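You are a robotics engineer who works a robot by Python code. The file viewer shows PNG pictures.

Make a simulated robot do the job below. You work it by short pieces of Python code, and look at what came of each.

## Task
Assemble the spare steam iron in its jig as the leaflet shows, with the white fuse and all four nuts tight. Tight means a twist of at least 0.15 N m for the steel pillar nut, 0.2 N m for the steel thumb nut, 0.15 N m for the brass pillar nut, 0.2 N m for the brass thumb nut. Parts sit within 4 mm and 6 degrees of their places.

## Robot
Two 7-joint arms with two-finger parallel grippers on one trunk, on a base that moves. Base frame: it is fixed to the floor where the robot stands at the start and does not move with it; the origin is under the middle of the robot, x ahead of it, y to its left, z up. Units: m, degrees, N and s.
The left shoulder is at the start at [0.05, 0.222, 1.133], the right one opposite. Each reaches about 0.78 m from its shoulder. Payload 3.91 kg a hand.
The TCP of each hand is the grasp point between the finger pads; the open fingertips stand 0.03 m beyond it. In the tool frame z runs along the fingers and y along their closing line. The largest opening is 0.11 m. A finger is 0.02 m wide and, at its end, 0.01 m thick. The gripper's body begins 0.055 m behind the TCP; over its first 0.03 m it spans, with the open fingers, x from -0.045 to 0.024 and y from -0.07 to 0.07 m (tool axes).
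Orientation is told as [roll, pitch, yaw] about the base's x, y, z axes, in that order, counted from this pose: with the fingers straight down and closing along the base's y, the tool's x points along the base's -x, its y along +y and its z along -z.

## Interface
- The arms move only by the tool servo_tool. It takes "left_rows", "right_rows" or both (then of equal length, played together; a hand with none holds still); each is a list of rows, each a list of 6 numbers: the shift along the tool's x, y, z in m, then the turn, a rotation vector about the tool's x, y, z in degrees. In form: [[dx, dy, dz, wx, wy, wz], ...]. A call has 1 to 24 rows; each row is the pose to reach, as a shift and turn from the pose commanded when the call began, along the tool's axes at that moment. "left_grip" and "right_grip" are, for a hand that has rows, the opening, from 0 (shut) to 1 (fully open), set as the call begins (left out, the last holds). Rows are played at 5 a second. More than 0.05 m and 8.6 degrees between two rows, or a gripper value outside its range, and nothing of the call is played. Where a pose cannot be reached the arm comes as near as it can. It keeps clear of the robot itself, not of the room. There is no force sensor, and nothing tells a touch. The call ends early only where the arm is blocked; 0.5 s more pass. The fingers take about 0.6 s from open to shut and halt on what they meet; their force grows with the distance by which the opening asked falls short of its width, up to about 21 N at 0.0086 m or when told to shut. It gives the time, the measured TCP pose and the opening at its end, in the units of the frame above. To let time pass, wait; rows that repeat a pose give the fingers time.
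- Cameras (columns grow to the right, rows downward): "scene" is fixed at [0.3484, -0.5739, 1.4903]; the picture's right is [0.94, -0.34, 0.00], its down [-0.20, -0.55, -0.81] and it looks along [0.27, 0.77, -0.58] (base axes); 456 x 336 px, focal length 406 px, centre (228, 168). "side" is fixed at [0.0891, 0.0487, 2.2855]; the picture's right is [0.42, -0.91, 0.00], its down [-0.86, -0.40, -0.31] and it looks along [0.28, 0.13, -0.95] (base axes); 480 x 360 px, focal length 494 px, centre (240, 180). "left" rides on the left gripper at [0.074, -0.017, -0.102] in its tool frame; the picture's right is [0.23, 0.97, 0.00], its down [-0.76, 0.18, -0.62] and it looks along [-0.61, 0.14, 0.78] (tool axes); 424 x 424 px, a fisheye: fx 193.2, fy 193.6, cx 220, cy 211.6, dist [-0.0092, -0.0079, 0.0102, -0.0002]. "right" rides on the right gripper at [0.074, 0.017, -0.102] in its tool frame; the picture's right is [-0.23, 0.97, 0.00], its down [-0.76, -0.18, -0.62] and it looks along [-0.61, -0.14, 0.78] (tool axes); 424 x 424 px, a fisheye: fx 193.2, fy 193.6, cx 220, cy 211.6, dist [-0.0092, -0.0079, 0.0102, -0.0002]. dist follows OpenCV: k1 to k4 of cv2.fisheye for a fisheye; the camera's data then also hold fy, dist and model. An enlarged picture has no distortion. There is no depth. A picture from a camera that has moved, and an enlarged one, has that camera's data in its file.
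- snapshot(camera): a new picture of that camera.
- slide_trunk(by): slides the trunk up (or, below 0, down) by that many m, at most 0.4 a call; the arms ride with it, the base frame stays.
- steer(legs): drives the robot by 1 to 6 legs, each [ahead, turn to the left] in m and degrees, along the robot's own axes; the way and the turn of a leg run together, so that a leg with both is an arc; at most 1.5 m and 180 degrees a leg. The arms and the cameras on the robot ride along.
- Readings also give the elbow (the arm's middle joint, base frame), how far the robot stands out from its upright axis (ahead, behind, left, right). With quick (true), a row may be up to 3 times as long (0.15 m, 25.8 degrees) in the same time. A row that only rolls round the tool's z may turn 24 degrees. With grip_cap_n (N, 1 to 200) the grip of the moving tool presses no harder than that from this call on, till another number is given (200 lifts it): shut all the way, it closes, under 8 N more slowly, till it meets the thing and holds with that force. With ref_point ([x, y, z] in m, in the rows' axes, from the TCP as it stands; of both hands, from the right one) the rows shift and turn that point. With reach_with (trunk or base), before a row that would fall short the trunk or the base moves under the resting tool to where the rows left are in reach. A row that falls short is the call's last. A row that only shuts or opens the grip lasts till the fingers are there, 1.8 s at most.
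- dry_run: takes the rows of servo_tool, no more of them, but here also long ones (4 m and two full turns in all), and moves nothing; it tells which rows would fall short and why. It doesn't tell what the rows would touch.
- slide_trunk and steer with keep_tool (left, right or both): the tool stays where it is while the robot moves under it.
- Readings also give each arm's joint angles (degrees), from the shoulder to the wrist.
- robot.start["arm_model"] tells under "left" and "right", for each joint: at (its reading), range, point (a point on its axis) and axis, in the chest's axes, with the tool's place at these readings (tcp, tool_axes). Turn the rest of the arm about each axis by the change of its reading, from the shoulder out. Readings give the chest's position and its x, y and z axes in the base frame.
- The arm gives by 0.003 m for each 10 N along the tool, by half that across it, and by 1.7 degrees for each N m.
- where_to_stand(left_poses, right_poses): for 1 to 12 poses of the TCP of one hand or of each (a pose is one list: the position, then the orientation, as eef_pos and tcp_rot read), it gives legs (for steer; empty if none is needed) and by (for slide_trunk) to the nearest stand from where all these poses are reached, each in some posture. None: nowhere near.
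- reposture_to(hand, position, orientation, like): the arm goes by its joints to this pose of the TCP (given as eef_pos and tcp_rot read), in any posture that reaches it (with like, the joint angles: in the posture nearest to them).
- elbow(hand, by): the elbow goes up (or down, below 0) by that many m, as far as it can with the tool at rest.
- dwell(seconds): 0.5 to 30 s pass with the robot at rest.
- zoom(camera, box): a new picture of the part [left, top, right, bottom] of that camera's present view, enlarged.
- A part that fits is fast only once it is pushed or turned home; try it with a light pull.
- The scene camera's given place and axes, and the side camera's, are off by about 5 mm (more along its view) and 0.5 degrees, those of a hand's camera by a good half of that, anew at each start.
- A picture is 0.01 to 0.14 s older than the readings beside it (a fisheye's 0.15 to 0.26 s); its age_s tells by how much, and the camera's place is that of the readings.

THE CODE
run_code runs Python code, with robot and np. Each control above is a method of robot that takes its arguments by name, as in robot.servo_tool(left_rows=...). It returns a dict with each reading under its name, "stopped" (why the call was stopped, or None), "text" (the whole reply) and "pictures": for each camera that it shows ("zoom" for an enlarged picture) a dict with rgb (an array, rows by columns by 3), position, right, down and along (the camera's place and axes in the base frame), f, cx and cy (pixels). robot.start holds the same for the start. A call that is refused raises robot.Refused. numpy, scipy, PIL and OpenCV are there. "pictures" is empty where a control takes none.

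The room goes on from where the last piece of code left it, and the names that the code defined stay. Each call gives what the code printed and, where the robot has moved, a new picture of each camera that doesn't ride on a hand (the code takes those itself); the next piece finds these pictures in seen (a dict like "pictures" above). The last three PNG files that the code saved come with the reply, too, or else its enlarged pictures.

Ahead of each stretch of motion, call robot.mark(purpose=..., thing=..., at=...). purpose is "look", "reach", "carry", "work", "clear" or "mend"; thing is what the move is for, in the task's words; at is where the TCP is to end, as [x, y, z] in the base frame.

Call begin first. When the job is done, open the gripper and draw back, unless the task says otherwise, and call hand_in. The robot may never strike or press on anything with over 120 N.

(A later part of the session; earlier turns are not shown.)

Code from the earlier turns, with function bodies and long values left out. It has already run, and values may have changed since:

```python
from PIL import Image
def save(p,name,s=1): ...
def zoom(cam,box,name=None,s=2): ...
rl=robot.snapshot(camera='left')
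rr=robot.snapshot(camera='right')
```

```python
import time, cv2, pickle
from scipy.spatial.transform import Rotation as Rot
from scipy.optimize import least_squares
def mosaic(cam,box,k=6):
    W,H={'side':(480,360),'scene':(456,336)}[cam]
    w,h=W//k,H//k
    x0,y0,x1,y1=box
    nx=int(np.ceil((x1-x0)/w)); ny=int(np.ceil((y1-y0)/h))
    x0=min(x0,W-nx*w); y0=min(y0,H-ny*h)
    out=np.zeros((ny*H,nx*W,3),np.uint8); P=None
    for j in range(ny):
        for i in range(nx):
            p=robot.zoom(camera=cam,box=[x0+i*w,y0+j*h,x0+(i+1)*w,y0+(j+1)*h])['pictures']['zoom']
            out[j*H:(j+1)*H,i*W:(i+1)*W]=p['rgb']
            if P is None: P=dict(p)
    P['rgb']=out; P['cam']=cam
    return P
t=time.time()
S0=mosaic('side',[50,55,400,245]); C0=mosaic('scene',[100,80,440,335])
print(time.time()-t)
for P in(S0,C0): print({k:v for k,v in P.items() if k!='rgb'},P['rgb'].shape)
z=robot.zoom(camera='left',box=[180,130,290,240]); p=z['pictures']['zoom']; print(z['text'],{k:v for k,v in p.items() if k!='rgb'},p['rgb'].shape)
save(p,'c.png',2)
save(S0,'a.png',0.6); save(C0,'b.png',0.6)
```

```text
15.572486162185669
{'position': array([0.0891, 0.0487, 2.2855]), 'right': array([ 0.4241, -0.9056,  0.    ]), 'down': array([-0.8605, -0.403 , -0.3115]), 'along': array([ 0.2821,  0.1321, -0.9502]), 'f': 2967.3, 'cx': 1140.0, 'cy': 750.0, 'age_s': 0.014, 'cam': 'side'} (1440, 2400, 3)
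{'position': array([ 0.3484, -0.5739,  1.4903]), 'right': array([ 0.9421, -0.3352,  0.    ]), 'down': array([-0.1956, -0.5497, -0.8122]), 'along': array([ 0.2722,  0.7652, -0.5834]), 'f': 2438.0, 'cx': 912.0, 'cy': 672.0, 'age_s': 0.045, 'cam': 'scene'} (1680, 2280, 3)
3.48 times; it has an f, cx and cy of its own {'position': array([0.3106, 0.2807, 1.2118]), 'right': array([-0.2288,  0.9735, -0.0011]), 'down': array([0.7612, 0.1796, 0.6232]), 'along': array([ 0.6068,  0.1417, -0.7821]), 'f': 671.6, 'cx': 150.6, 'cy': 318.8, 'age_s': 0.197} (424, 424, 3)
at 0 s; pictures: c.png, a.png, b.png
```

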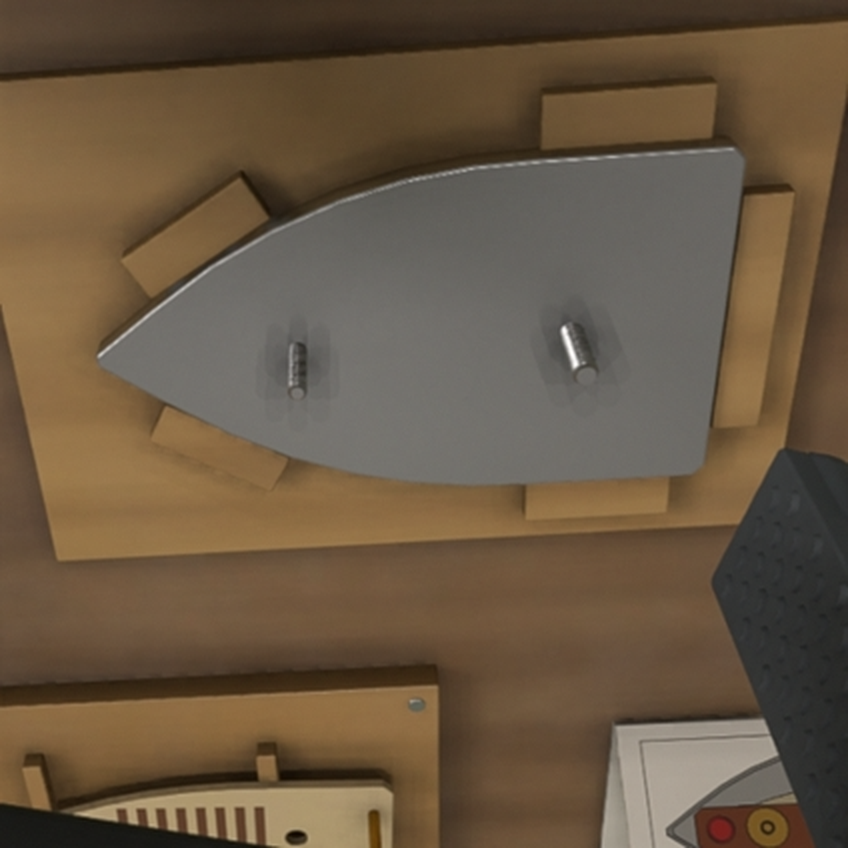

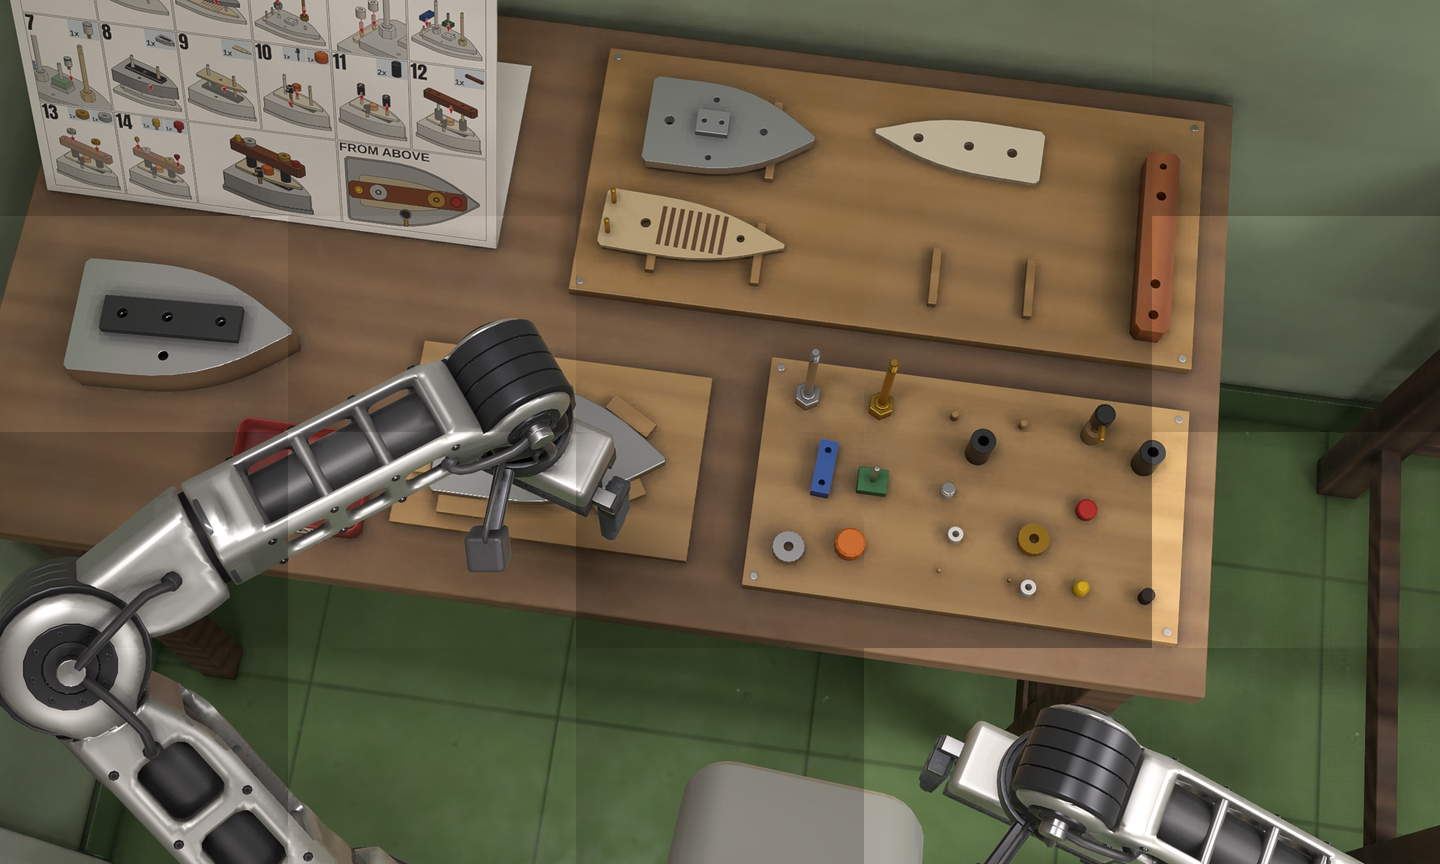

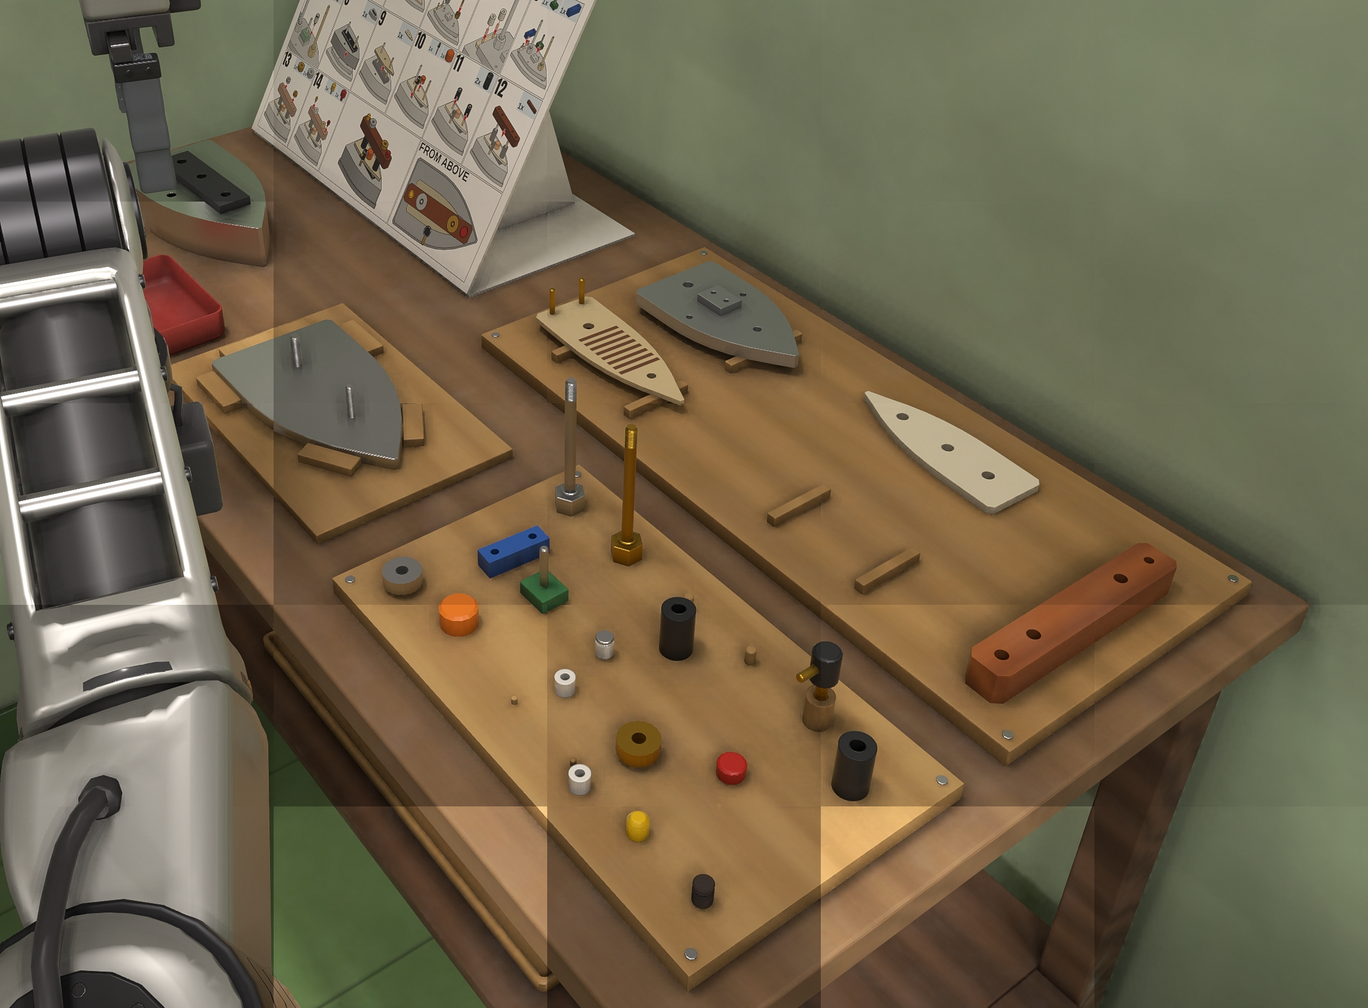

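```python
from scipy import ndimage as ndi
def axes(P): return np.array([P['right'],P['down'],P['along']],float)
def ray(P,uv):
    d=np.array([(uv[0]-P['cx'])/P['f'],(uv[1]-P['cy'])/P.get('fy',P['f']),1.0])
    d=axes(P).T@d; return d/np.linalg.norm(d)
def proj(P,X):
    c=(np.atleast_2d(X)-P['position'])@axes(P).T
    if P.get('model')=='fisheye':
        r=np.hypot(c[:,0],c[:,1]); th=np.arctan2(r,c[:,2]); k=P['dist']
        td=th*(1+k[0]*th**2+k[1]*th**4+k[2]*th**6+k[3]*th**8)
        o=np.c_[P['f']*td*c[:,0]/r+P['cx'],P['fy']*td*c[:,1]/r+P['cy']]
    else: o=np.c_[P['f']*c[:,0]/c[:,2]+P['cx'],P.get('fy',P['f'])*c[:,1]/c[:,2]+P['cy']]
    return o if np.ndim(X)>1 else o[0]
def tri(obs):
    A=np.zeros((3,3)); b=np.zeros(3)
    for P,uv in obs:
        d=ray(P,uv); M=np.eye(3)-np.outer(d,d); A+=M; b+=M@P['position']
    X=np.linalg.solve(A,b)
    return X,[np.linalg.norm(np.cross(X-P['position'],ray(P,uv))) for P,uv in obs]
def onz(P,uv,z):
    d=ray(P,uv); return P['position']+d*(z-P['position'][2])/d[2]
def samp(img,u,v):
    return np.stack([ndi.map_coordinates(img[...,c].astype(float),[v-0.5,u-0.5],order=1,mode='nearest') for c in range(3)],-1)
def refine(P,uv,r0,r1):
    c=np.array(uv,float); e=None
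    for it in range(3):
        a=np.linspace(0,2*np.pi,48,endpoint=False); rs=np.arange(r0,r1,0.25)
        U=c[0]+np.outer(np.cos(a),rs); V=c[1]+np.outer(np.sin(a),rs)
        s=samp(P['rgb'],U,V); g=np.linalg.norm(ndi.gaussian_filter1d(s,3,axis=1,order=1,mode='nearest'),axis=2)
        k=g.argmax(1); pts=np.c_[U[np.arange(48),k],V[np.arange(48),k]].astype(np.float32)
        e=cv2.fitEllipse(pts); c=np.array(e[0])
    return c,e
def sheet(items,name,w=30,s=3,cols=8):
    tiles=[]
    for lab,P,uv,e in items:
        x0,y0=int(uv[0])-w,int(uv[1])-w
        t=np.array(Image.fromarray(P['rgb']).crop((x0,y0,x0+2*w,y0+2*w)).resize((2*w*s,2*w*s),Image.BICUBIC))
        c=((uv[0]-x0)*s-.5,(uv[1]-y0)*s-.5)
        cv2.drawMarker(t,(int(round(c[0])),int(round(c[1]))),(0,255,0),cv2.MARKER_CROSS,9,1)
        if e is not None: cv2.ellipse(t,(c,(e[1][0]*s,e[1][1]*s),e[2]),(0,255,255),1)
        cv2.putText(t,lab,(2,12),0,0.45,(255,255,0),1); tiles.append(t)
    while len(tiles)%cols: tiles.append(np.zeros_like(tiles[0]))
    Image.fromarray(np.vstack([np.hstack(tiles[i:i+cols]) for i in range(0,len(tiles),cols)])).save(name)
F={ # side(0.6), scene(0.6), rmax side, rmax scene
'B_fl':((618.5,58),(704,253),9,9),'B_fr':((1194.5,128),(1233,578.5),10,13),'B_nl':((579.5,281),(495.5,335.5),10,10),'B_nr':((1182.5,358),(1008,735),10,14),
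'A_fr':((1178.5,419.5),(941.5,780),10,14),'A_nl':((753.5,575.5),(350,579.5),10,12),'A_nr':((1167.5,632),(691,954),11,15),
'h_r':((645.5,222.5),(588.5,326),13,14),'h_f':((740.5,238.5),(651.5,376),11,12),
'p_r':((669.5,120),(688,285),12,13),'p_f':((763.5,132),(757,329),11,11),'p_far':((716.5,99.5),(743,294.5),9,9),'p_near':((707.5,157),(689,317),9,9),'p_t1':((703.5,120),(713,292.5),8,8),'p_t2':((721,122),(725,300),8,8),
'c_f':((918,137.5),(902.5,416.5),13,15),'c_m':((969,146),(947.5,447.5),13,15),'c_r':((1012,153),(988,475.5),13,15),
'g1':((1163,166.5),(1149,560.5),10,13),'g2':((1161,196),(1120.5,578),12,17),'g3':((1155.5,283.5),(1033.5,634),12,17),'g4':((1153.5,314.5),(1001.5,654.5),12,17),
'blue1':((828,450),(532,536),9,11),'blue2':((821.5,482),(494.5,552),9,11),
'tn_s':((788.5,546),(402,570.5),12,15),'tn_b':((1034,538),(638.5,738),12,16),
'bead1':((955.5,534),(565.5,677),9,11),'bead2':((1028,586.5),(580,773.5),9,11),
'sp1':((983.5,440.5),(678.5,608.5),13,16),'sp2':((1153,452),(857.5,745.5),13,17),
'cv_f':((220.5,322),(226,194.5),11,11),'cv_m':((167,317),(201,176),11,11),'cv_r':((122,313),(181.5,161),11,11),'cv_v':((163,355.5),(171.5,194.5),11,11)}
OBS={}; items=[]
for k,(a,b,ra,rb) in F.items():
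    ca,ea=refine(S0,np.array(a)/.6,2,ra); cb,eb=refine(C0,np.array(b)/.6,2,rb)
    OBS[k]=(ca,cb); items+=[(k,S0,ca,ea),(k,C0,cb,eb)]
    X,res=tri([(S0,ca),(C0,cb)]); print(k,np.round(X,4),np.round(res[0]*1000,1))
sheet(items,'a.png',w=20,s=3,cols=10)
```

```text
B_fl [0.859  0.4698 0.8248] 11.8
B_fr [ 1.0127 -0.044   0.8259] 8.9
B_nl [0.6395 0.4041 0.8243] 11.3
B_nr [ 0.7932 -0.111   0.8258] 8.1
A_fr [ 0.7386 -0.1276  0.8258] 8.1
A_nl [0.4574 0.1519 0.8233] 10.2
A_nr [ 0.5575 -0.1824  0.8256] 8.3
h_r [0.7104 0.3716 0.8358] 10.9
h_f [0.7316 0.2879 0.8359] 10.4
p_r [0.8092 0.3939 0.8427] 10.9
p_f [0.8339 0.3112 0.8428] 10.5
p_far [0.8461 0.3636 0.8427] 10.8
p_near [0.7894 0.3465 0.8427] 10.7
p_t1 [0.8182 0.3634 0.8509] 10.8
p_t2 [0.8228 0.3482 0.851 ] 10.7
c_f [0.8947 0.1825 0.8295] 9.8
c_m [0.906  0.1373 0.8297] 9.5
c_r [0.9156 0.0988 0.8299] 9.3
g1 [ 0.9497 -0.0302  0.8477] 8.4
g2 [ 0.9213 -0.0386  0.8477] 8.4
g3 [ 0.839  -0.0631  0.8478] 8.3
g4 [ 0.8106 -0.0716  0.8479] 8.2
blue1 [0.5818 0.1381 0.8363] 9.7
blue2 [0.5529 0.1316 0.8363] 9.7
tn_s [0.4896 0.1348 0.8361] 9.8
tn_b [ 0.5823 -0.0509  0.8372] 8.7
bead1 [0.5591 0.0107 0.8348] 9.1
bead2 [ 0.5418 -0.0619  0.8351] 8.7
sp1 [0.6373 0.0204 0.8578] 8.9
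sp2 [ 0.6874 -0.1135  0.8589] 8.1
cv_f [0.4611 0.6591 0.8583] 12.8
cv_m [0.4455 0.7037 0.858 ] 13.2
cv_r [0.4334 0.7422 0.8578] 12.3
cv_v [0.4153 0.6946 0.8483] 12.6
at 0 s; pictures: a.png
```

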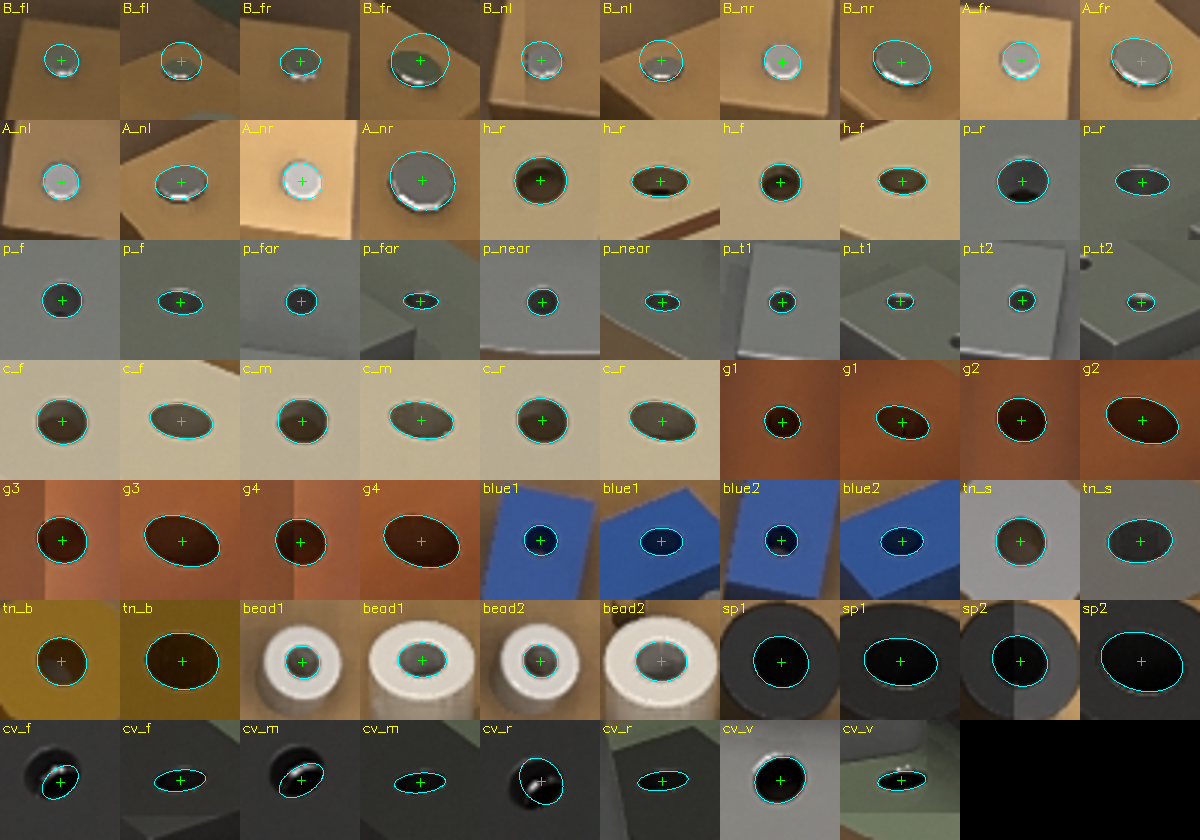

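```python
def zpt(cam,X,half=35,base=None):
    """enlarged picture round the world point X"""
    B=base or robot.snapshot(camera=cam)['pictures'][cam]
    u,v=proj(B,np.array(X,float)); H,W=B['rgb'].shape[:2]; hh=half*H/W
    u=np.clip(u,half,W-half); v=np.clip(v,hh,H-hh)
    r=robot.zoom(camera=cam,box=[float(u-half),float(v-hh),float(u+half),float(v+hh)])
    p=dict(r['pictures']['zoom']); p['cam']=cam
    return p
def grid(ps,name,cols=3,s=1):
    t=[np.array(Image.fromarray(p['rgb']).resize((int(p['rgb'].shape[1]*s),int(p['rgb'].shape[0]*s)),Image.LANCZOS)) for p in ps]
    h=max(x.shape[0] for x in t); w=max(x.shape[1] for x in t)
    t=[np.pad(x,((0,h-x.shape[0]),(0,w-x.shape[1]),(0,0))) for x in t]
    while len(t)%cols: t.append(np.zeros_like(t[0]))
    Image.fromarray(np.vstack([np.hstack(t[i:i+cols]) for i in range(0,len(t),cols)])).save(name)
L0=[zpt('left',X,30) for X in ([0.48,0.14,0.83],[0.56,-0.06,0.83],[0.67,0.38,0.83],[0.44,0.70,0.85],[0.50,0.32,0.84],[0.63,0.2,0.83])]
R0=[zpt('right',X,30) for X in ([0.48,0.14,0.83],[0.55,-0.06,0.83],[0.70,0.33,0.83],[0.56,-0.18,0.83],[0.50,0.32,0.84],[0.82,0.35,0.84])]
grid(L0,'a.png');grid(R0,'b.png')
for p in L0+R0: print(p['f'],p['cx'],p['cy'],p['position'])
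```

```text
960.1 682.5 576.0 [0.3106 0.2807 1.2118]
590.8 828.4 398.3 [0.3106 0.2807 1.2118]
1323.6 172.8 73.9 [0.3106 0.2807 1.2118]
675.9 -437.3 309.7 [0.3106 0.2807 1.2118]
1288.6 227.4 473.1 [0.3106 0.2807 1.2118]
1205.1 604.8 236.9 [0.3106 0.2807 1.2118]
779.2 -400.1 380.8 [ 0.2539 -0.0793  1.1536]
1275.6 -54.9 146.0 [ 0.2539 -0.0793  1.1536]
557.9 -435.0 116.1 [ 0.2539 -0.0793  1.1536]
1315.3 296.9 60.2 [ 0.2539 -0.0793  1.1536]
429.8 -400.3 336.6 [ 0.2539 -0.0793  1.1536]
540.7 -398.5 20.5 [ 0.2539 -0.0793  1.1536]
at 0 s; pictures: a.png, b.png
```

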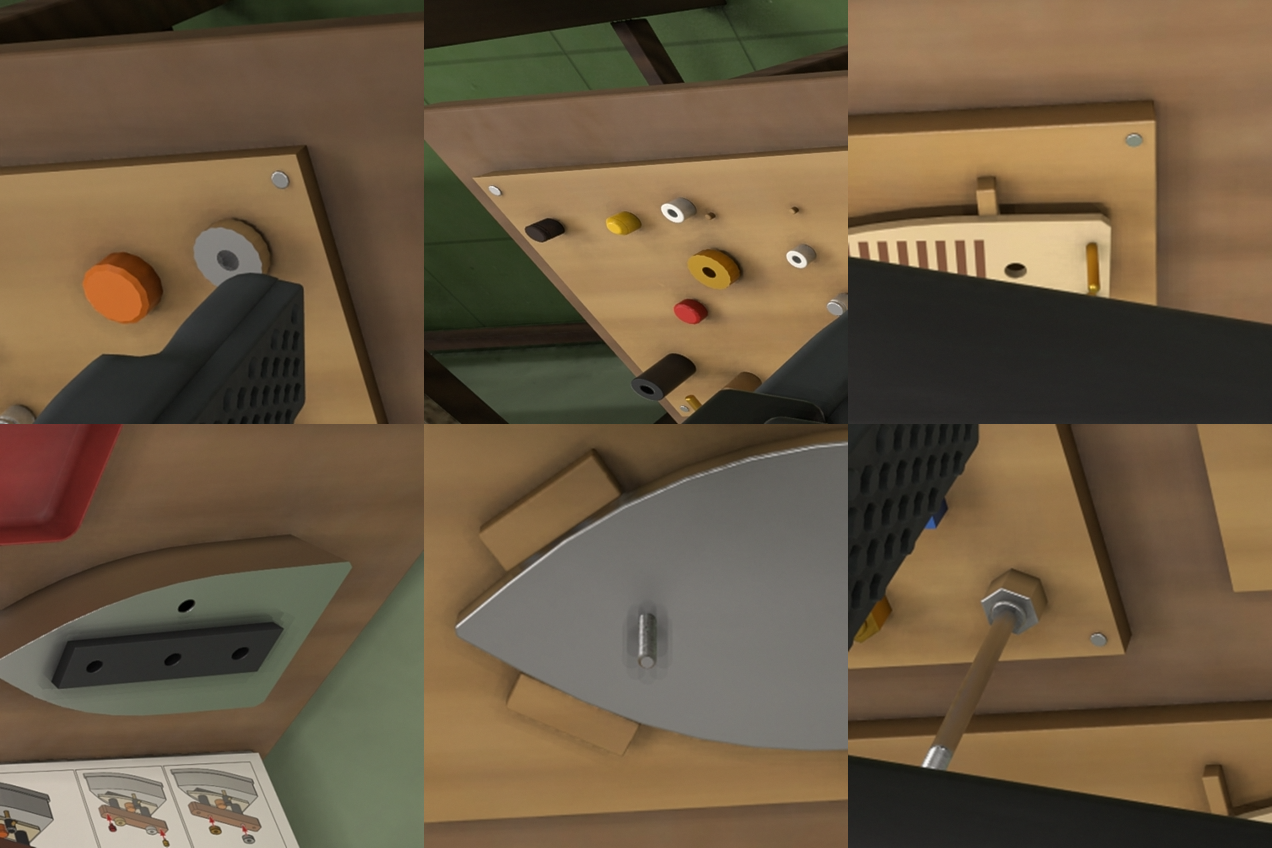

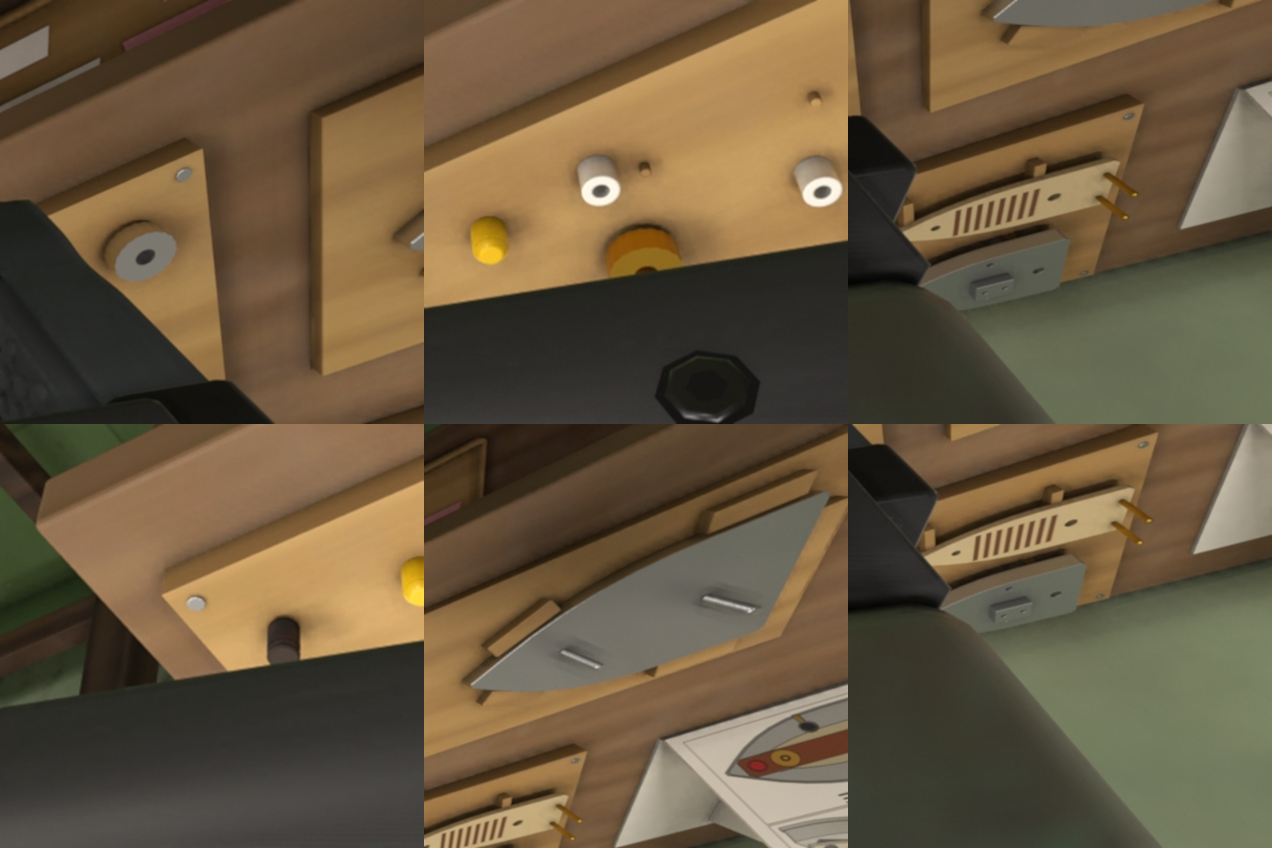

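```python
S0['st']='S';C0['st']='C'
for p in L0: p['st']='L0'
for p in R0: p['st']='R0'
DB=[]  # (view, name, uv, sigma px)
for k,(a,b) in OBS.items():
    if k in('cv_f','cv_m','cv_r'): a=np.array(F[k][0])/.6
    if k in('B_fl','B_fr','B_nl','A_nr'): b=np.array(F[k][1])/.6
    sg=1.2 if k[0] in 'AB' or k[:2]=='cv' else 0.5
    DB+= [(S0,k,a,sg),(C0,k,b,sg)]
def addobs(lst,name='a.png',w=20,s=3):
    items=[]
    for P,k,uv,r in lst:
        if r: c,e=refine(P,uv,1.5,r)
        else: c,e=np.array(uv,float),None
        DB.append((P,k,c,0.5 if r else 1.0)); items.append((k,P,c,e))
    sheet(items,name,w=w,s=s,cols=min(len(items),1200//(2*w*s)))
addobs([(L0[0],'A_nl',(279.5,180),12),(L0[0],'tn_s',(227.5,260),14),(L0[1],'A_nr',(71,190.5),9),(L0[1],'bead2',(248,213),8),(L0[1],'bead1',(372.5,259),7),(L0[1],'tn_b',(285,272),10),(L0[1],'sp2',(223.5,390),10),
(L0[2],'B_nl',(285.5,139.5),11),(L0[2],'h_r',(167.5,270),14),(L0[3],'cv_v',(186.5,182),12),(L0[3],'cv_f',(94.5,242.5),11),(L0[3],'cv_m',(172.5,235.5),12),(L0[3],'cv_r',(240,229.5),12),(L0[5],'A_fl',(250.5,215),12),
(S0,'A_fl',(781/.6,368/.6),9),
(R0[0],'A_nl',(183.5,174),12),(R0[0],'tn_s',(145.5,257),13),(R0[1],'bead2',(176.5,190.5),13),(R0[1],'bead1',(398,191),13),(R0[2],'B_nl',(280,116),8),(R0[2],'h_r',(206,197),10),(R0[2],'h_f',(87.5,229),8),(R0[2],'p_r',(190,270.5),9),(R0[2],'B_fl',(235,273),0),(R0[3],'A_nr',(196,179.5),13)])
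CORR={c:np.zeros(6) for c in('side','scene','left','right')}; STC={}; PTS={}
def corrected(P,corr=None,stc=None):
    corr=CORR if corr is None else corr; stc=STC if stc is None else stc
    Q=dict(P); A=axes(P).T
    U,_,Vt=np.linalg.svd(A); A=U@Vt
    c=corr[P['cam']]; pos=np.array(P['position'])+A@c[:3]; A=A@Rot.from_rotvec(c[3:]).as_matrix()
    s=stc.get(P.get('st'))
    if s is not None: pos=pos+s[:3]; A=Rot.from_rotvec(s[3:]).as_matrix()@A
    Q['position']=pos; Q['right'],Q['down'],Q['along']=A.T
    return Q
LEVEL=[['B_fl','B_fr','B_nl','B_nr'],['A_fl','A_fr','A_nl','A_nr'],['h_r','h_f'],['p_r','p_f','p_far','p_near'],['c_f','c_m','c_r'],['g1','g2','g3','g4'],['cv_f','cv_m','cv_r'],['bead1','bead2']]
SIG_P,SIG_R=0.0007,np.radians(0.06)
from scipy.sparse import lil_matrix
def BA(verbose=True):
    global CORR,STC,PTS
    names=sorted({k for _,k,_,_ in DB}); names=[n for n in names if len({P['st'] for P,k,_,_ in DB if k==n})>=2]
    sts=sorted({P['st'] for P,k,_,_ in DB if P['cam'] in('left','right') and k in names}); cams=list(CORR)
    db=[d for d in DB if d[1] in names]
    x0=np.concatenate([CORR[c] for c in cams]+[STC.get(s,np.zeros(6)) for s in sts]+[PTS[n] if n in PTS else tri([(corrected(P),uv) for P,k,uv,_ in db if k==n])[0] for n in names])
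    n0=24+6*len(sts)
    ci=np.array([cams.index(P['cam']) for P,_,_,_ in db]); si=np.array([sts.index(P['st']) if P['st'] in sts else len(sts) for P,_,_,_ in db]); pi=np.array([names.index(k) for _,k,_,_ in db])
    A0=np.array([axes(P).T for P,_,_,_ in db]); U,_,Vt=np.linalg.svd(A0); A0=U@Vt
    p0=np.array([P['position'] for P,_,_,_ in db]); ff=np.array([P['f'] for P,_,_,_ in db]); cc=np.array([[P['cx'],P['cy']] for P,_,_,_ in db]); uv=np.array([d[2] for d in db]); sg=np.array([d[3] for d in db])
    pri=np.concatenate([[.005,.005,.008]+[np.radians(.5)]*3]*2+[[.003]*3+[np.radians(.3)]*3]*2+[[SIG_P]*3+[SIG_R]*3]*len(sts))
    lev=[[names.index(n) for n in g if n in names] for g in LEVEL]
    def res(x,raw=False):
        C=x[:24].reshape(4,6); S=np.vstack([x[24:n0].reshape(-1,6),np.zeros(6)]); X=x[n0:].reshape(-1,3)
        A=Rot.from_rotvec(S[:,3:]).as_matrix()[si]@A0@Rot.from_rotvec(C[:,3:]).as_matrix()[ci]
        pos=p0+np.einsum('nij,nj->ni',A0,C[ci,:3])+S[si,:3]
        c=np.einsum('nji,nj->ni',A,X[pi]-pos); e=ff[:,None]*c[:,:2]/c[:,2:]+cc-uv
        if raw: return e
        s2=np.hypot(sg,ff*0.00008/np.abs(c[:,2]))
        e=e/s2[:,None]; n=np.linalg.norm(e,axis=1,keepdims=True); e=e/np.sqrt(np.sqrt(1+(n/2)**2))
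        return np.concatenate([e.ravel(),x[:n0]/pri]+[(X[g,2]-X[g,2].mean())/0.0002 for g in lev if g])
    s=least_squares(res,x0,x_scale=0.001,max_nfev=40); x=s.x
    CORR={c:x[6*i:6*i+6] for i,c in enumerate(cams)}; STC={t:x[24+6*i:30+6*i] for i,t in enumerate(sts)}; PTS.update({n:x[n0+3*i:n0+3*i+3] for i,n in enumerate(names)})
    e=res(x,True); cov=np.linalg.inv(s.jac.T@s.jac); sd=np.sqrt(np.diag(cov))
    if verbose:
        print('cost',round(s.cost,1),'n',len(db),'rms',np.sqrt((e**2).mean()).round(2))
        for i,c in enumerate(cams): print(c,np.round(CORR[c][:3]*1000,1),np.round(np.degrees(CORR[c][3:]),2),'sd',np.round(sd[6*i:6*i+3]*1000,1))
        for t in sts[-6:]: print(t,np.round(STC[t][:3]*1000,2),np.round(np.degrees(STC[t][3:]),2))
        for d,ee in zip(db,e):
            if np.linalg.norm(ee)>2.5: print('  big',d[0]['st'],d[1],ee.round(1))
    return {n:sd[n0+3*i:n0+3*i+3] for i,n in enumerate(names)}
sd=BA()
for n in PTS: print(n,PTS[n].round(4),(sd[n]*1000).round(1))
```

```text
cost 9.3 n 93 rms 0.22
side [1.7 0.5 3. ] [0.33 0.16 0.15] sd [3.5 3.5 5.9]
scene [-0.6  5.7 -5.2] [-0.21 -0.33 -0.17] sd [2.9 2.5 4. ]
left [ 0.4  1.4 -0.4] [ 0.1  -0.14  0.08] sd [2.3 2.1 2.1]
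right [ 1.6 -0.1 -0.7] [-0.07  0.16 -0.14] sd [2.1 2.1 2.1]
L0 [0.04 0.03 0.07] [-0.    0.   -0.01]
R0 [-0.01  0.09  0.03] [ 0.   -0.    0.01]
A_fl [0.6415 0.2057 0.816 ] [3.  2.5 3.1]
A_fr [ 0.7439 -0.1294  0.8161] [3.4 2.7 3.1]
A_nl [0.4589 0.1501 0.8161] [2.4 2.2 3.1]
A_nr [ 0.561  -0.1851  0.816 ] [2.7 2.6 3.1]
B_fl [0.8632 0.4709 0.8153] [4.2 3.6 3.3]
B_fr [ 1.0204 -0.0447  0.8153] [4.7 3.1 3.3]
B_nl [0.6419 0.4037 0.8153] [3.1 3.  3.3]
B_nr [ 0.7994 -0.1123  0.8153] [3.6 2.8 3.3]
bead1 [0.5617 0.0088 0.8269] [2.6 2.3 3.1]
bead2 [ 0.5445 -0.0642  0.827 ] [2.5 2.3 3.1]
blue1 [0.5842 0.1368 0.8291] [2.7 2.3 3.1]
blue2 [0.555  0.1301 0.8291] [2.6 2.3 3.1]
c_f [0.8994 0.1823 0.8219] [4.1 2.9 3.3]
c_m [0.9111 0.137  0.8219] [4.1 2.9 3.3]
c_r [0.921  0.0985 0.8219] [4.1 2.9 3.3]
cv_f [0.462  0.6606 0.851 ] [3.  4.1 3.2]
cv_m [0.4463 0.7048 0.851 ] [3.1 4.3 3.2]
cv_r [0.433  0.7422 0.851 ] [3.1 4.5 3.2]
cv_v [0.4153 0.6935 0.8423] [3.  4.3 3.3]
g1 [ 0.9563 -0.031   0.8389] [4.3 3.  3.2]
g2 [ 0.9277 -0.0396  0.8389] [4.2 2.9 3.2]
g3 [ 0.8447 -0.0644  0.8389] [3.7 2.8 3.2]
g4 [ 0.8161 -0.0729  0.8389] [3.6 2.7 3.2]
h_f [0.7344 0.2874 0.8291] [3.4 2.8 3.2]
h_r [0.7128 0.3712 0.8292] [3.4 3.  3.2]
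p_f [0.8374 0.3111 0.836 ] [3.8 3.  3.2]
p_far [0.8495 0.3637 0.836 ] [3.9 3.2 3.2]
p_near [0.7924 0.3463 0.836 ] [3.7 3.  3.2]
p_r [0.8122 0.394  0.836 ] [3.8 3.2 3.2]
p_t1 [0.8213 0.3633 0.8442] [3.8 3.1 3.2]
p_t2 [0.826  0.3482 0.8443] [3.8 3.1 3.2]
sp1 [0.6405 0.0189 0.85  ] [2.9 2.3 3. ]
sp2 [ 0.6919 -0.1153  0.8498] [3.1 2.6 3. ]
tn_b [ 0.5853 -0.053   0.8289] [2.7 2.3 3.1]
tn_s [0.4913 0.133  0.8291] [2.4 2.2 3.1]
at 0 s; pictures: a.png
```

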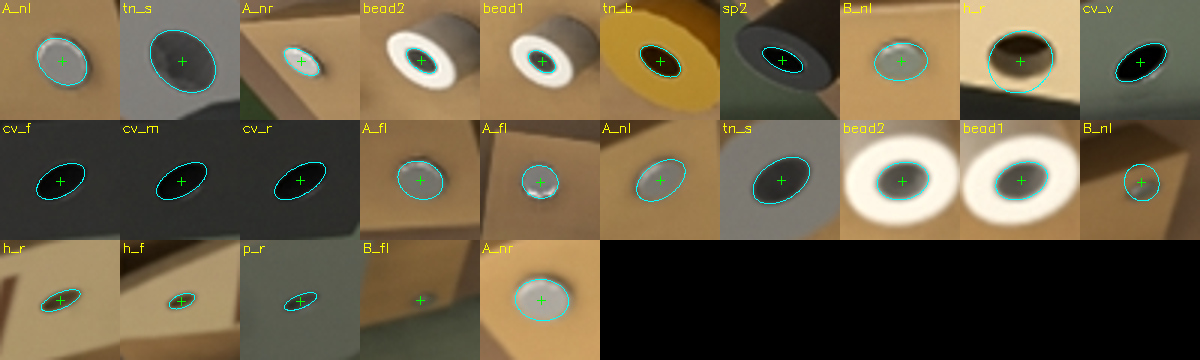

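```python
def crop(P,X,w=80,h=None,s=3):
    h=h or w
    u,v=proj(corrected(P),np.array(X,float)); x0,y0=int(u)-w,int(v)-h
    Q=dict(P); Q['rgb']=np.array(Image.fromarray(P['rgb']).crop((x0,y0,x0+2*w,y0+2*h)).resize((2*w*s,2*h*s),Image.BICUBIC))
    Q['f']=P['f']*s; Q['cx']=(P['cx']-x0)*s; Q['cy']=(P['cy']-y0)*s
    return Q
def ortho(P,c,z,ang,w,h,mmpx=0.2,step=10,name=None):
    """view on the plane z; picture right = direction ang (deg), picture up = ang+90; centre c; w,h in mm"""
    Q=corrected(P); a=np.radians(ang); eu=np.array([np.cos(a),np.sin(a),0]); ev=np.array([-np.sin(a),np.cos(a),0])
    nu,nv=int(w/mmpx),int(h/mmpx); U,V=np.meshgrid((np.arange(nu)+.5-nu/2)*mmpx/1000,-(np.arange(nv)+.5-nv/2)*mmpx/1000)
    X=np.array([c[0],c[1],z])+U[...,None]*eu+V[...,None]*ev
    uv=proj(Q,X.reshape(-1,3)).reshape(nv,nu,2).astype(np.float32)-0.5
    im=cv2.remap(P['rgb'],uv[...,0],uv[...,1],cv2.INTER_CUBIC)
    if step:
        ov=im.copy()
        for t in range(-int(w/2/step),int(w/2/step)+1):
            x=int(nu/2+t*step/mmpx); cv2.line(ov,(x,0),(x,nv),(0,255,255) if t else (255,0,0),1); cv2.putText(im,str(t*step),(x+2,11),0,0.4,(255,255,0),1)
        for t in range(-int(h/2/step),int(h/2/step)+1):
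            y=int(nv/2-t*step/mmpx); cv2.line(ov,(0,y),(nu,y),(0,255,255) if t else (255,0,0),1); cv2.putText(im,str(t*step),(2,y-2),0,0.4,(255,255,0),1)
        im=cv2.addWeighted(im,.7,ov,.3,0)
    if name: Image.fromarray(im).save(name)
    return {'rgb':im}
def ang2(a,b): d=np.array(b)-np.array(a); return np.degrees(np.arctan2(d[1],d[0]))
for a,b in(('h_r','h_f'),('p_r','p_f'),('c_r','c_f'),('g2','g3'),('cv_r','cv_f'),('A_nl','A_nr'),('B_nl','B_nr'),('blue2','blue1'),('g1','g2'),('g3','g4'),('c_r','c_m'),('cv_r','cv_m')):
    print(a,b,round(ang2(PTS[a],PTS[b]),2),round(np.linalg.norm(PTS[a]-PTS[b])*1000,2))
o=[ortho(S0,PTS['h_r']*.5+PTS['h_f']*.5,PTS['h_r'][2],ang2(PTS['h_r'],PTS['h_f']),200,120,0.3),
ortho(S0,PTS['p_r']*.5+PTS['p_f']*.5,PTS['p_r'][2],ang2(PTS['p_r'],PTS['p_f']),200,120,0.3),
ortho(S0,PTS['c_r']*.5+PTS['c_f']*.5,PTS['c_r'][2],ang2(PTS['c_r'],PTS['c_f']),200,120,0.3),
ortho(S0,PTS['g2']*.5+PTS['g3']*.5,PTS['g2'][2],ang2(PTS['g2'],PTS['g3']),200,120,0.3),
ortho(S0,PTS['cv_r']*.5+PTS['cv_f']*.5,PTS['cv_v'][2],ang2(PTS['cv_r'],PTS['cv_f']),200,120,0.3),
ortho(S0,PTS['cv_r']*.5+PTS['cv_f']*.5,PTS['cv_r'][2],ang2(PTS['cv_r'],PTS['cv_f']),200,120,0.3)]
grid(o,'a.png',2)
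Image.fromarray(C0['rgb'][600:1180,600:1300]).resize((1400,1160),Image.BICUBIC).save('b.png')
Image.fromarray(C0['rgb'][980:1560,880:1580]).resize((1400,1160),Image.BICUBIC).save('c.png')
```

```text
h_r h_f -75.55 86.54
p_r p_f -73.08 86.59
c_r c_f 104.43 86.61
g2 g3 -163.36 86.59
cv_r cv_f -70.48 86.59
A_nl A_nr -73.06 350.43
B_nl B_nr -73.03 539.52
blue2 blue1 12.85 29.89
g1 g2 -163.37 29.87
g3 g4 -163.36 29.88
c_r c_m 104.47 39.81
cv_r cv_m -70.42 39.72
at 0 s; pictures: a.png, b.png, c.png
```

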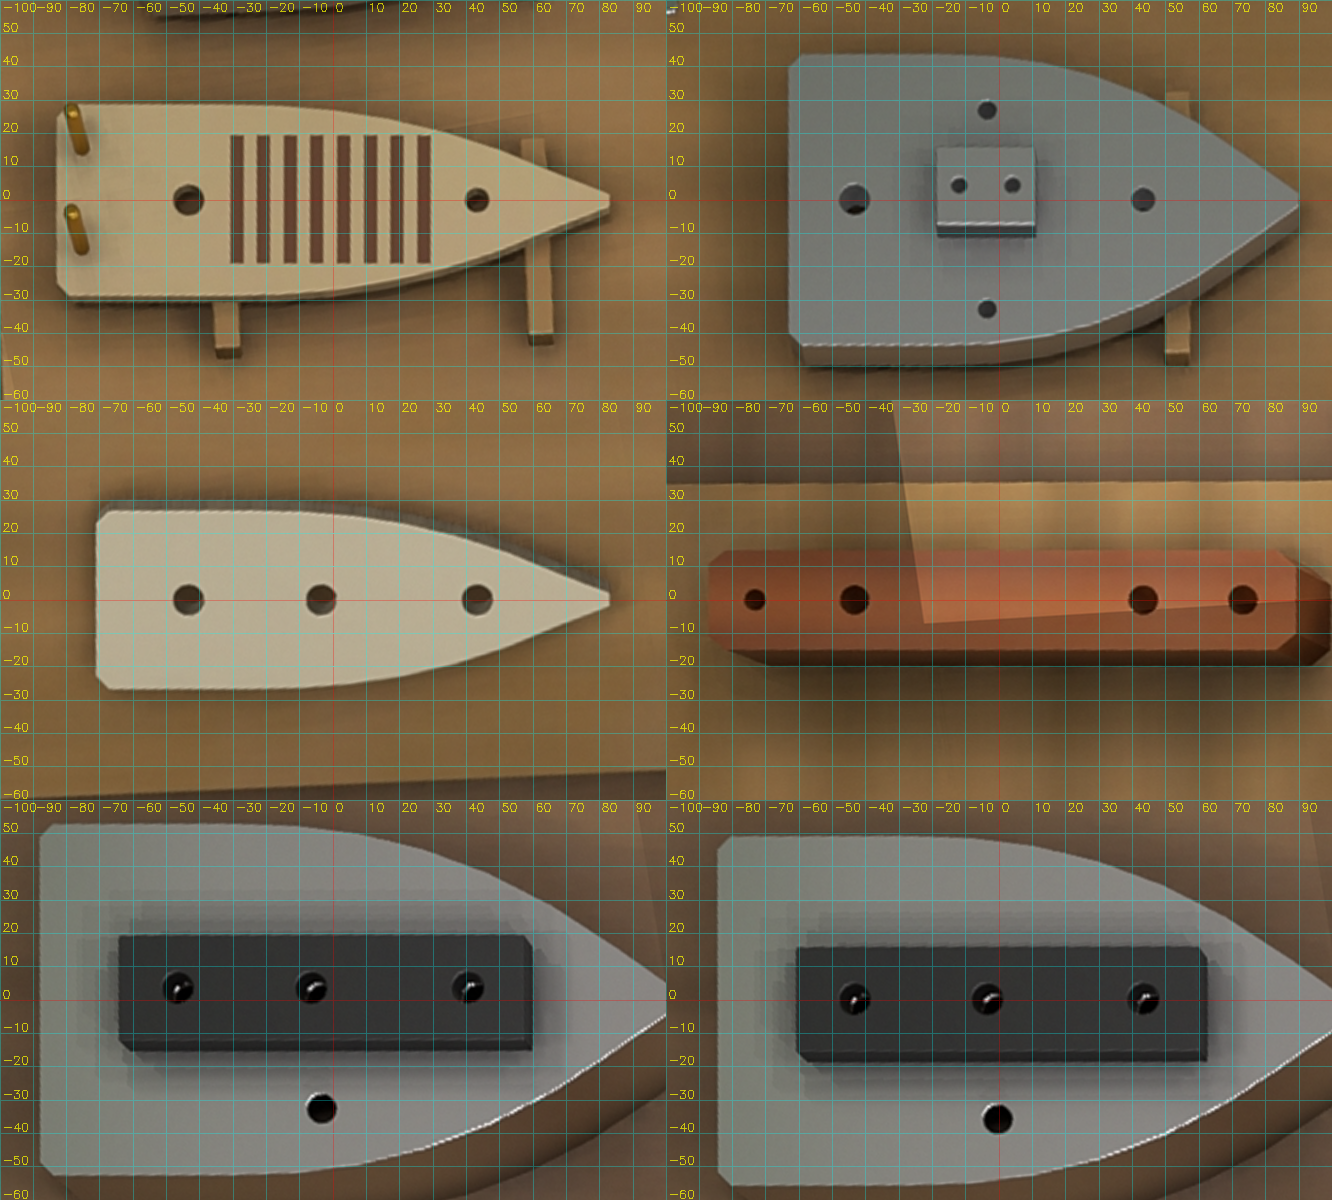

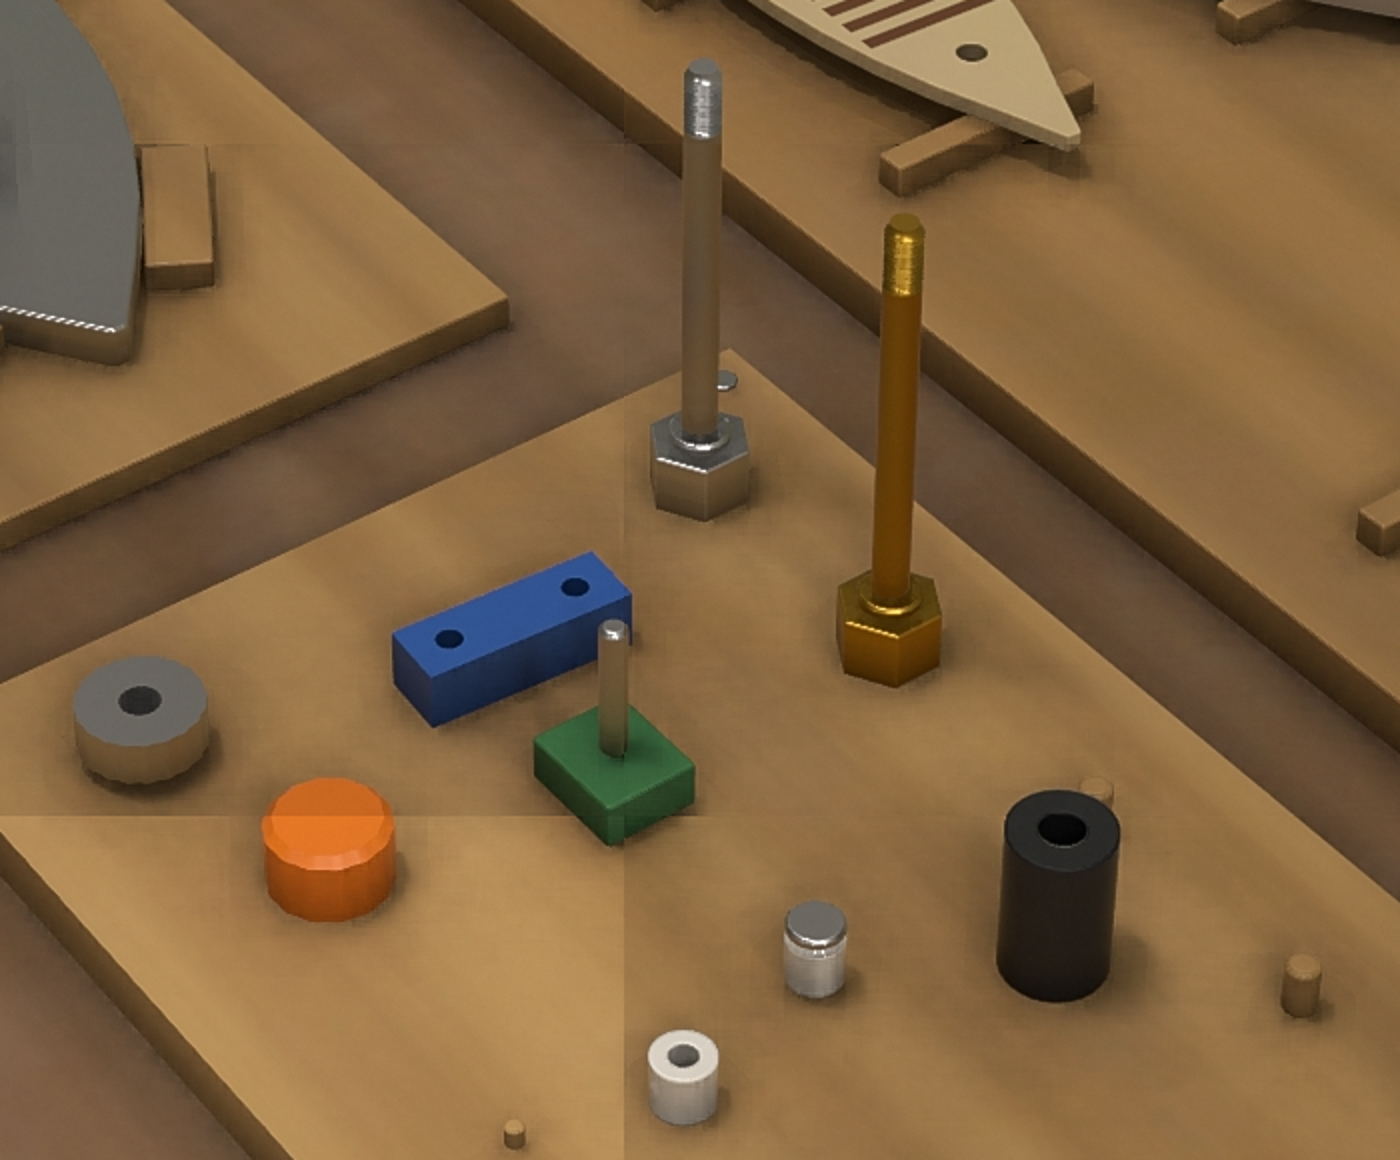

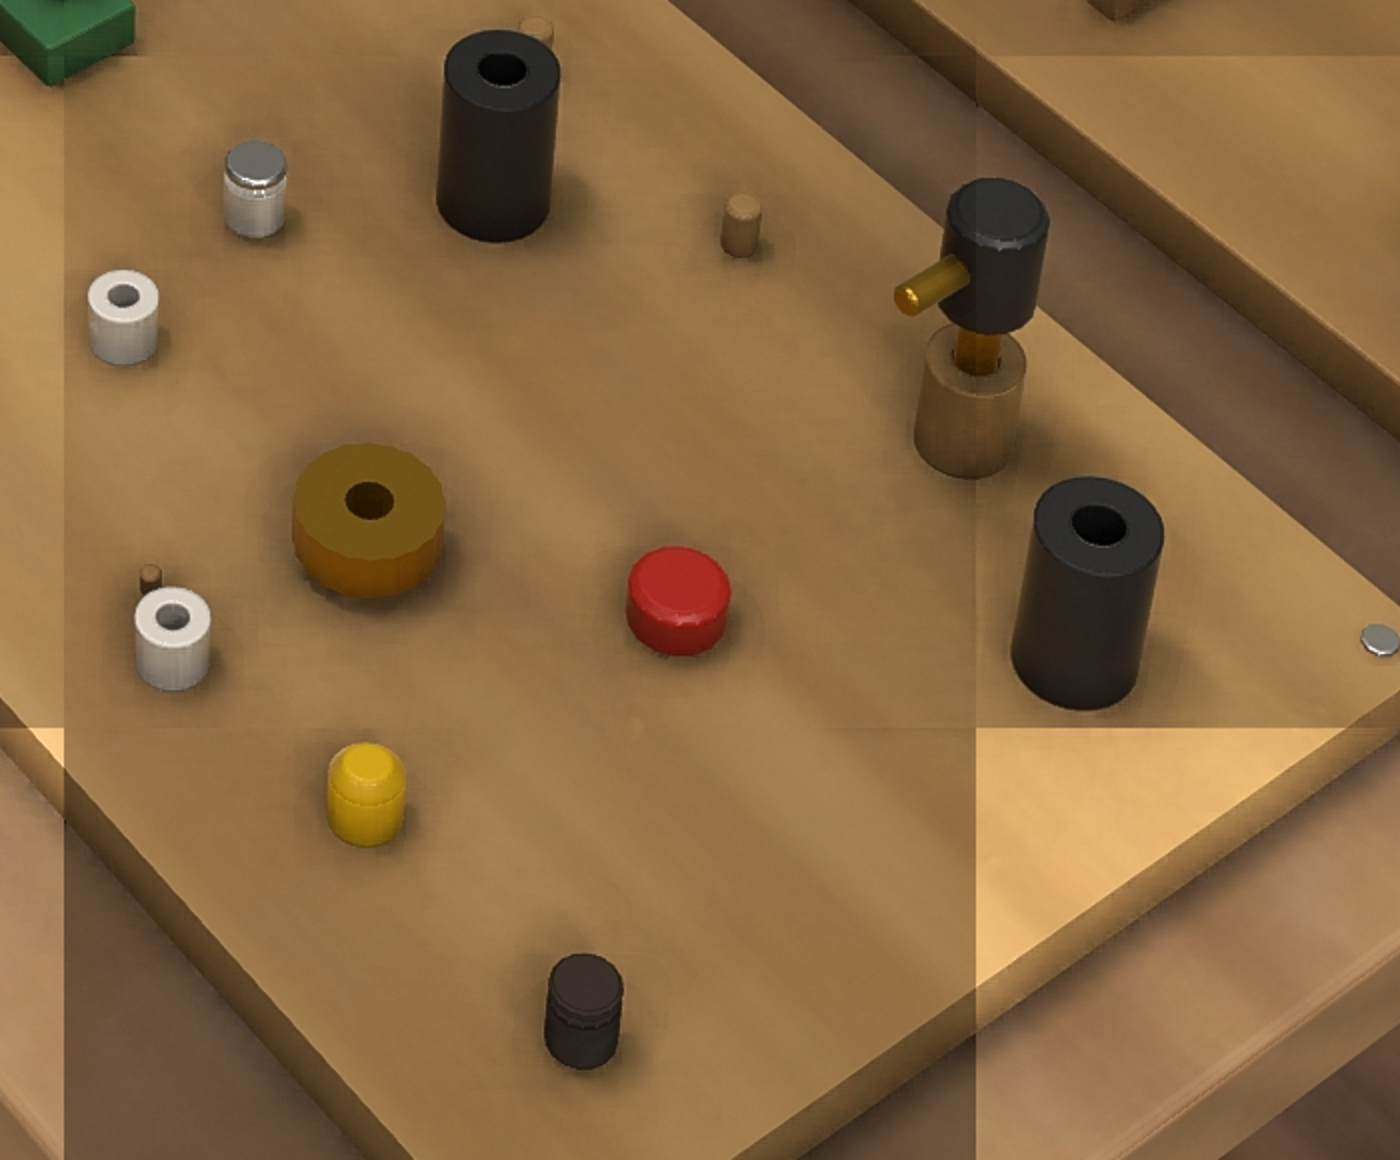

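```python
TA=np.radians(16.95); EV=np.array([np.cos(TA),np.sin(TA),0]); EU=np.array([np.sin(TA),-np.cos(TA),0])
def uvz(X): return np.array([X@EU,X@EV,X[2]])
def W(u,v,z): return u*EU+v*EV+np.array([0,0,z])
zl=robot.zoom(camera='left',box=[90,0,250,160])['pictures']['zoom']; zr=robot.zoom(camera='right',box=[150,0,310,160])['pictures']['zoom']
grid([zl,zr],'a.png',2,1.5)
save(robot.zoom(camera='side',box=[0,0,480,360])['pictures']['zoom'],'b.png',2.5)
for nm,pl,pr in [('press L',[[0.825,0.3525,0.86,0,0,17]],None),('press+jig L',[[0.825,0.3525,0.86,0,0,17],[0.50,0.34,0.9,0,0,17]],None),('cream R',None,[[0.91,0.14,0.85,0,0,17]]),('handle R',None,[[0.886,-0.052,0.85,0,0,17]])]:
    kw={}
    if pl: kw['left_poses']=pl
    if pr: kw['right_poses']=pr
    try: print(nm,robot.where_to_stand(**kw)['text'])
    except Exception as e: print(nm,e)
```

```text
press L legs: [[0.225, 0.0], [0.0, -30.0]]
by: -0.1
press+jig L legs: [[0.225, 0.0], [0.0, -30.0]]
by: -0.1
cream R legs: [[0.225, 0.0], [0.0, 90.0]]
by: -0.1
handle R legs: [[0.225, 0.0], [0.0, 60.0]]
by: 0.0
at 0 s; pictures: scene, side, a.png, b.png
```

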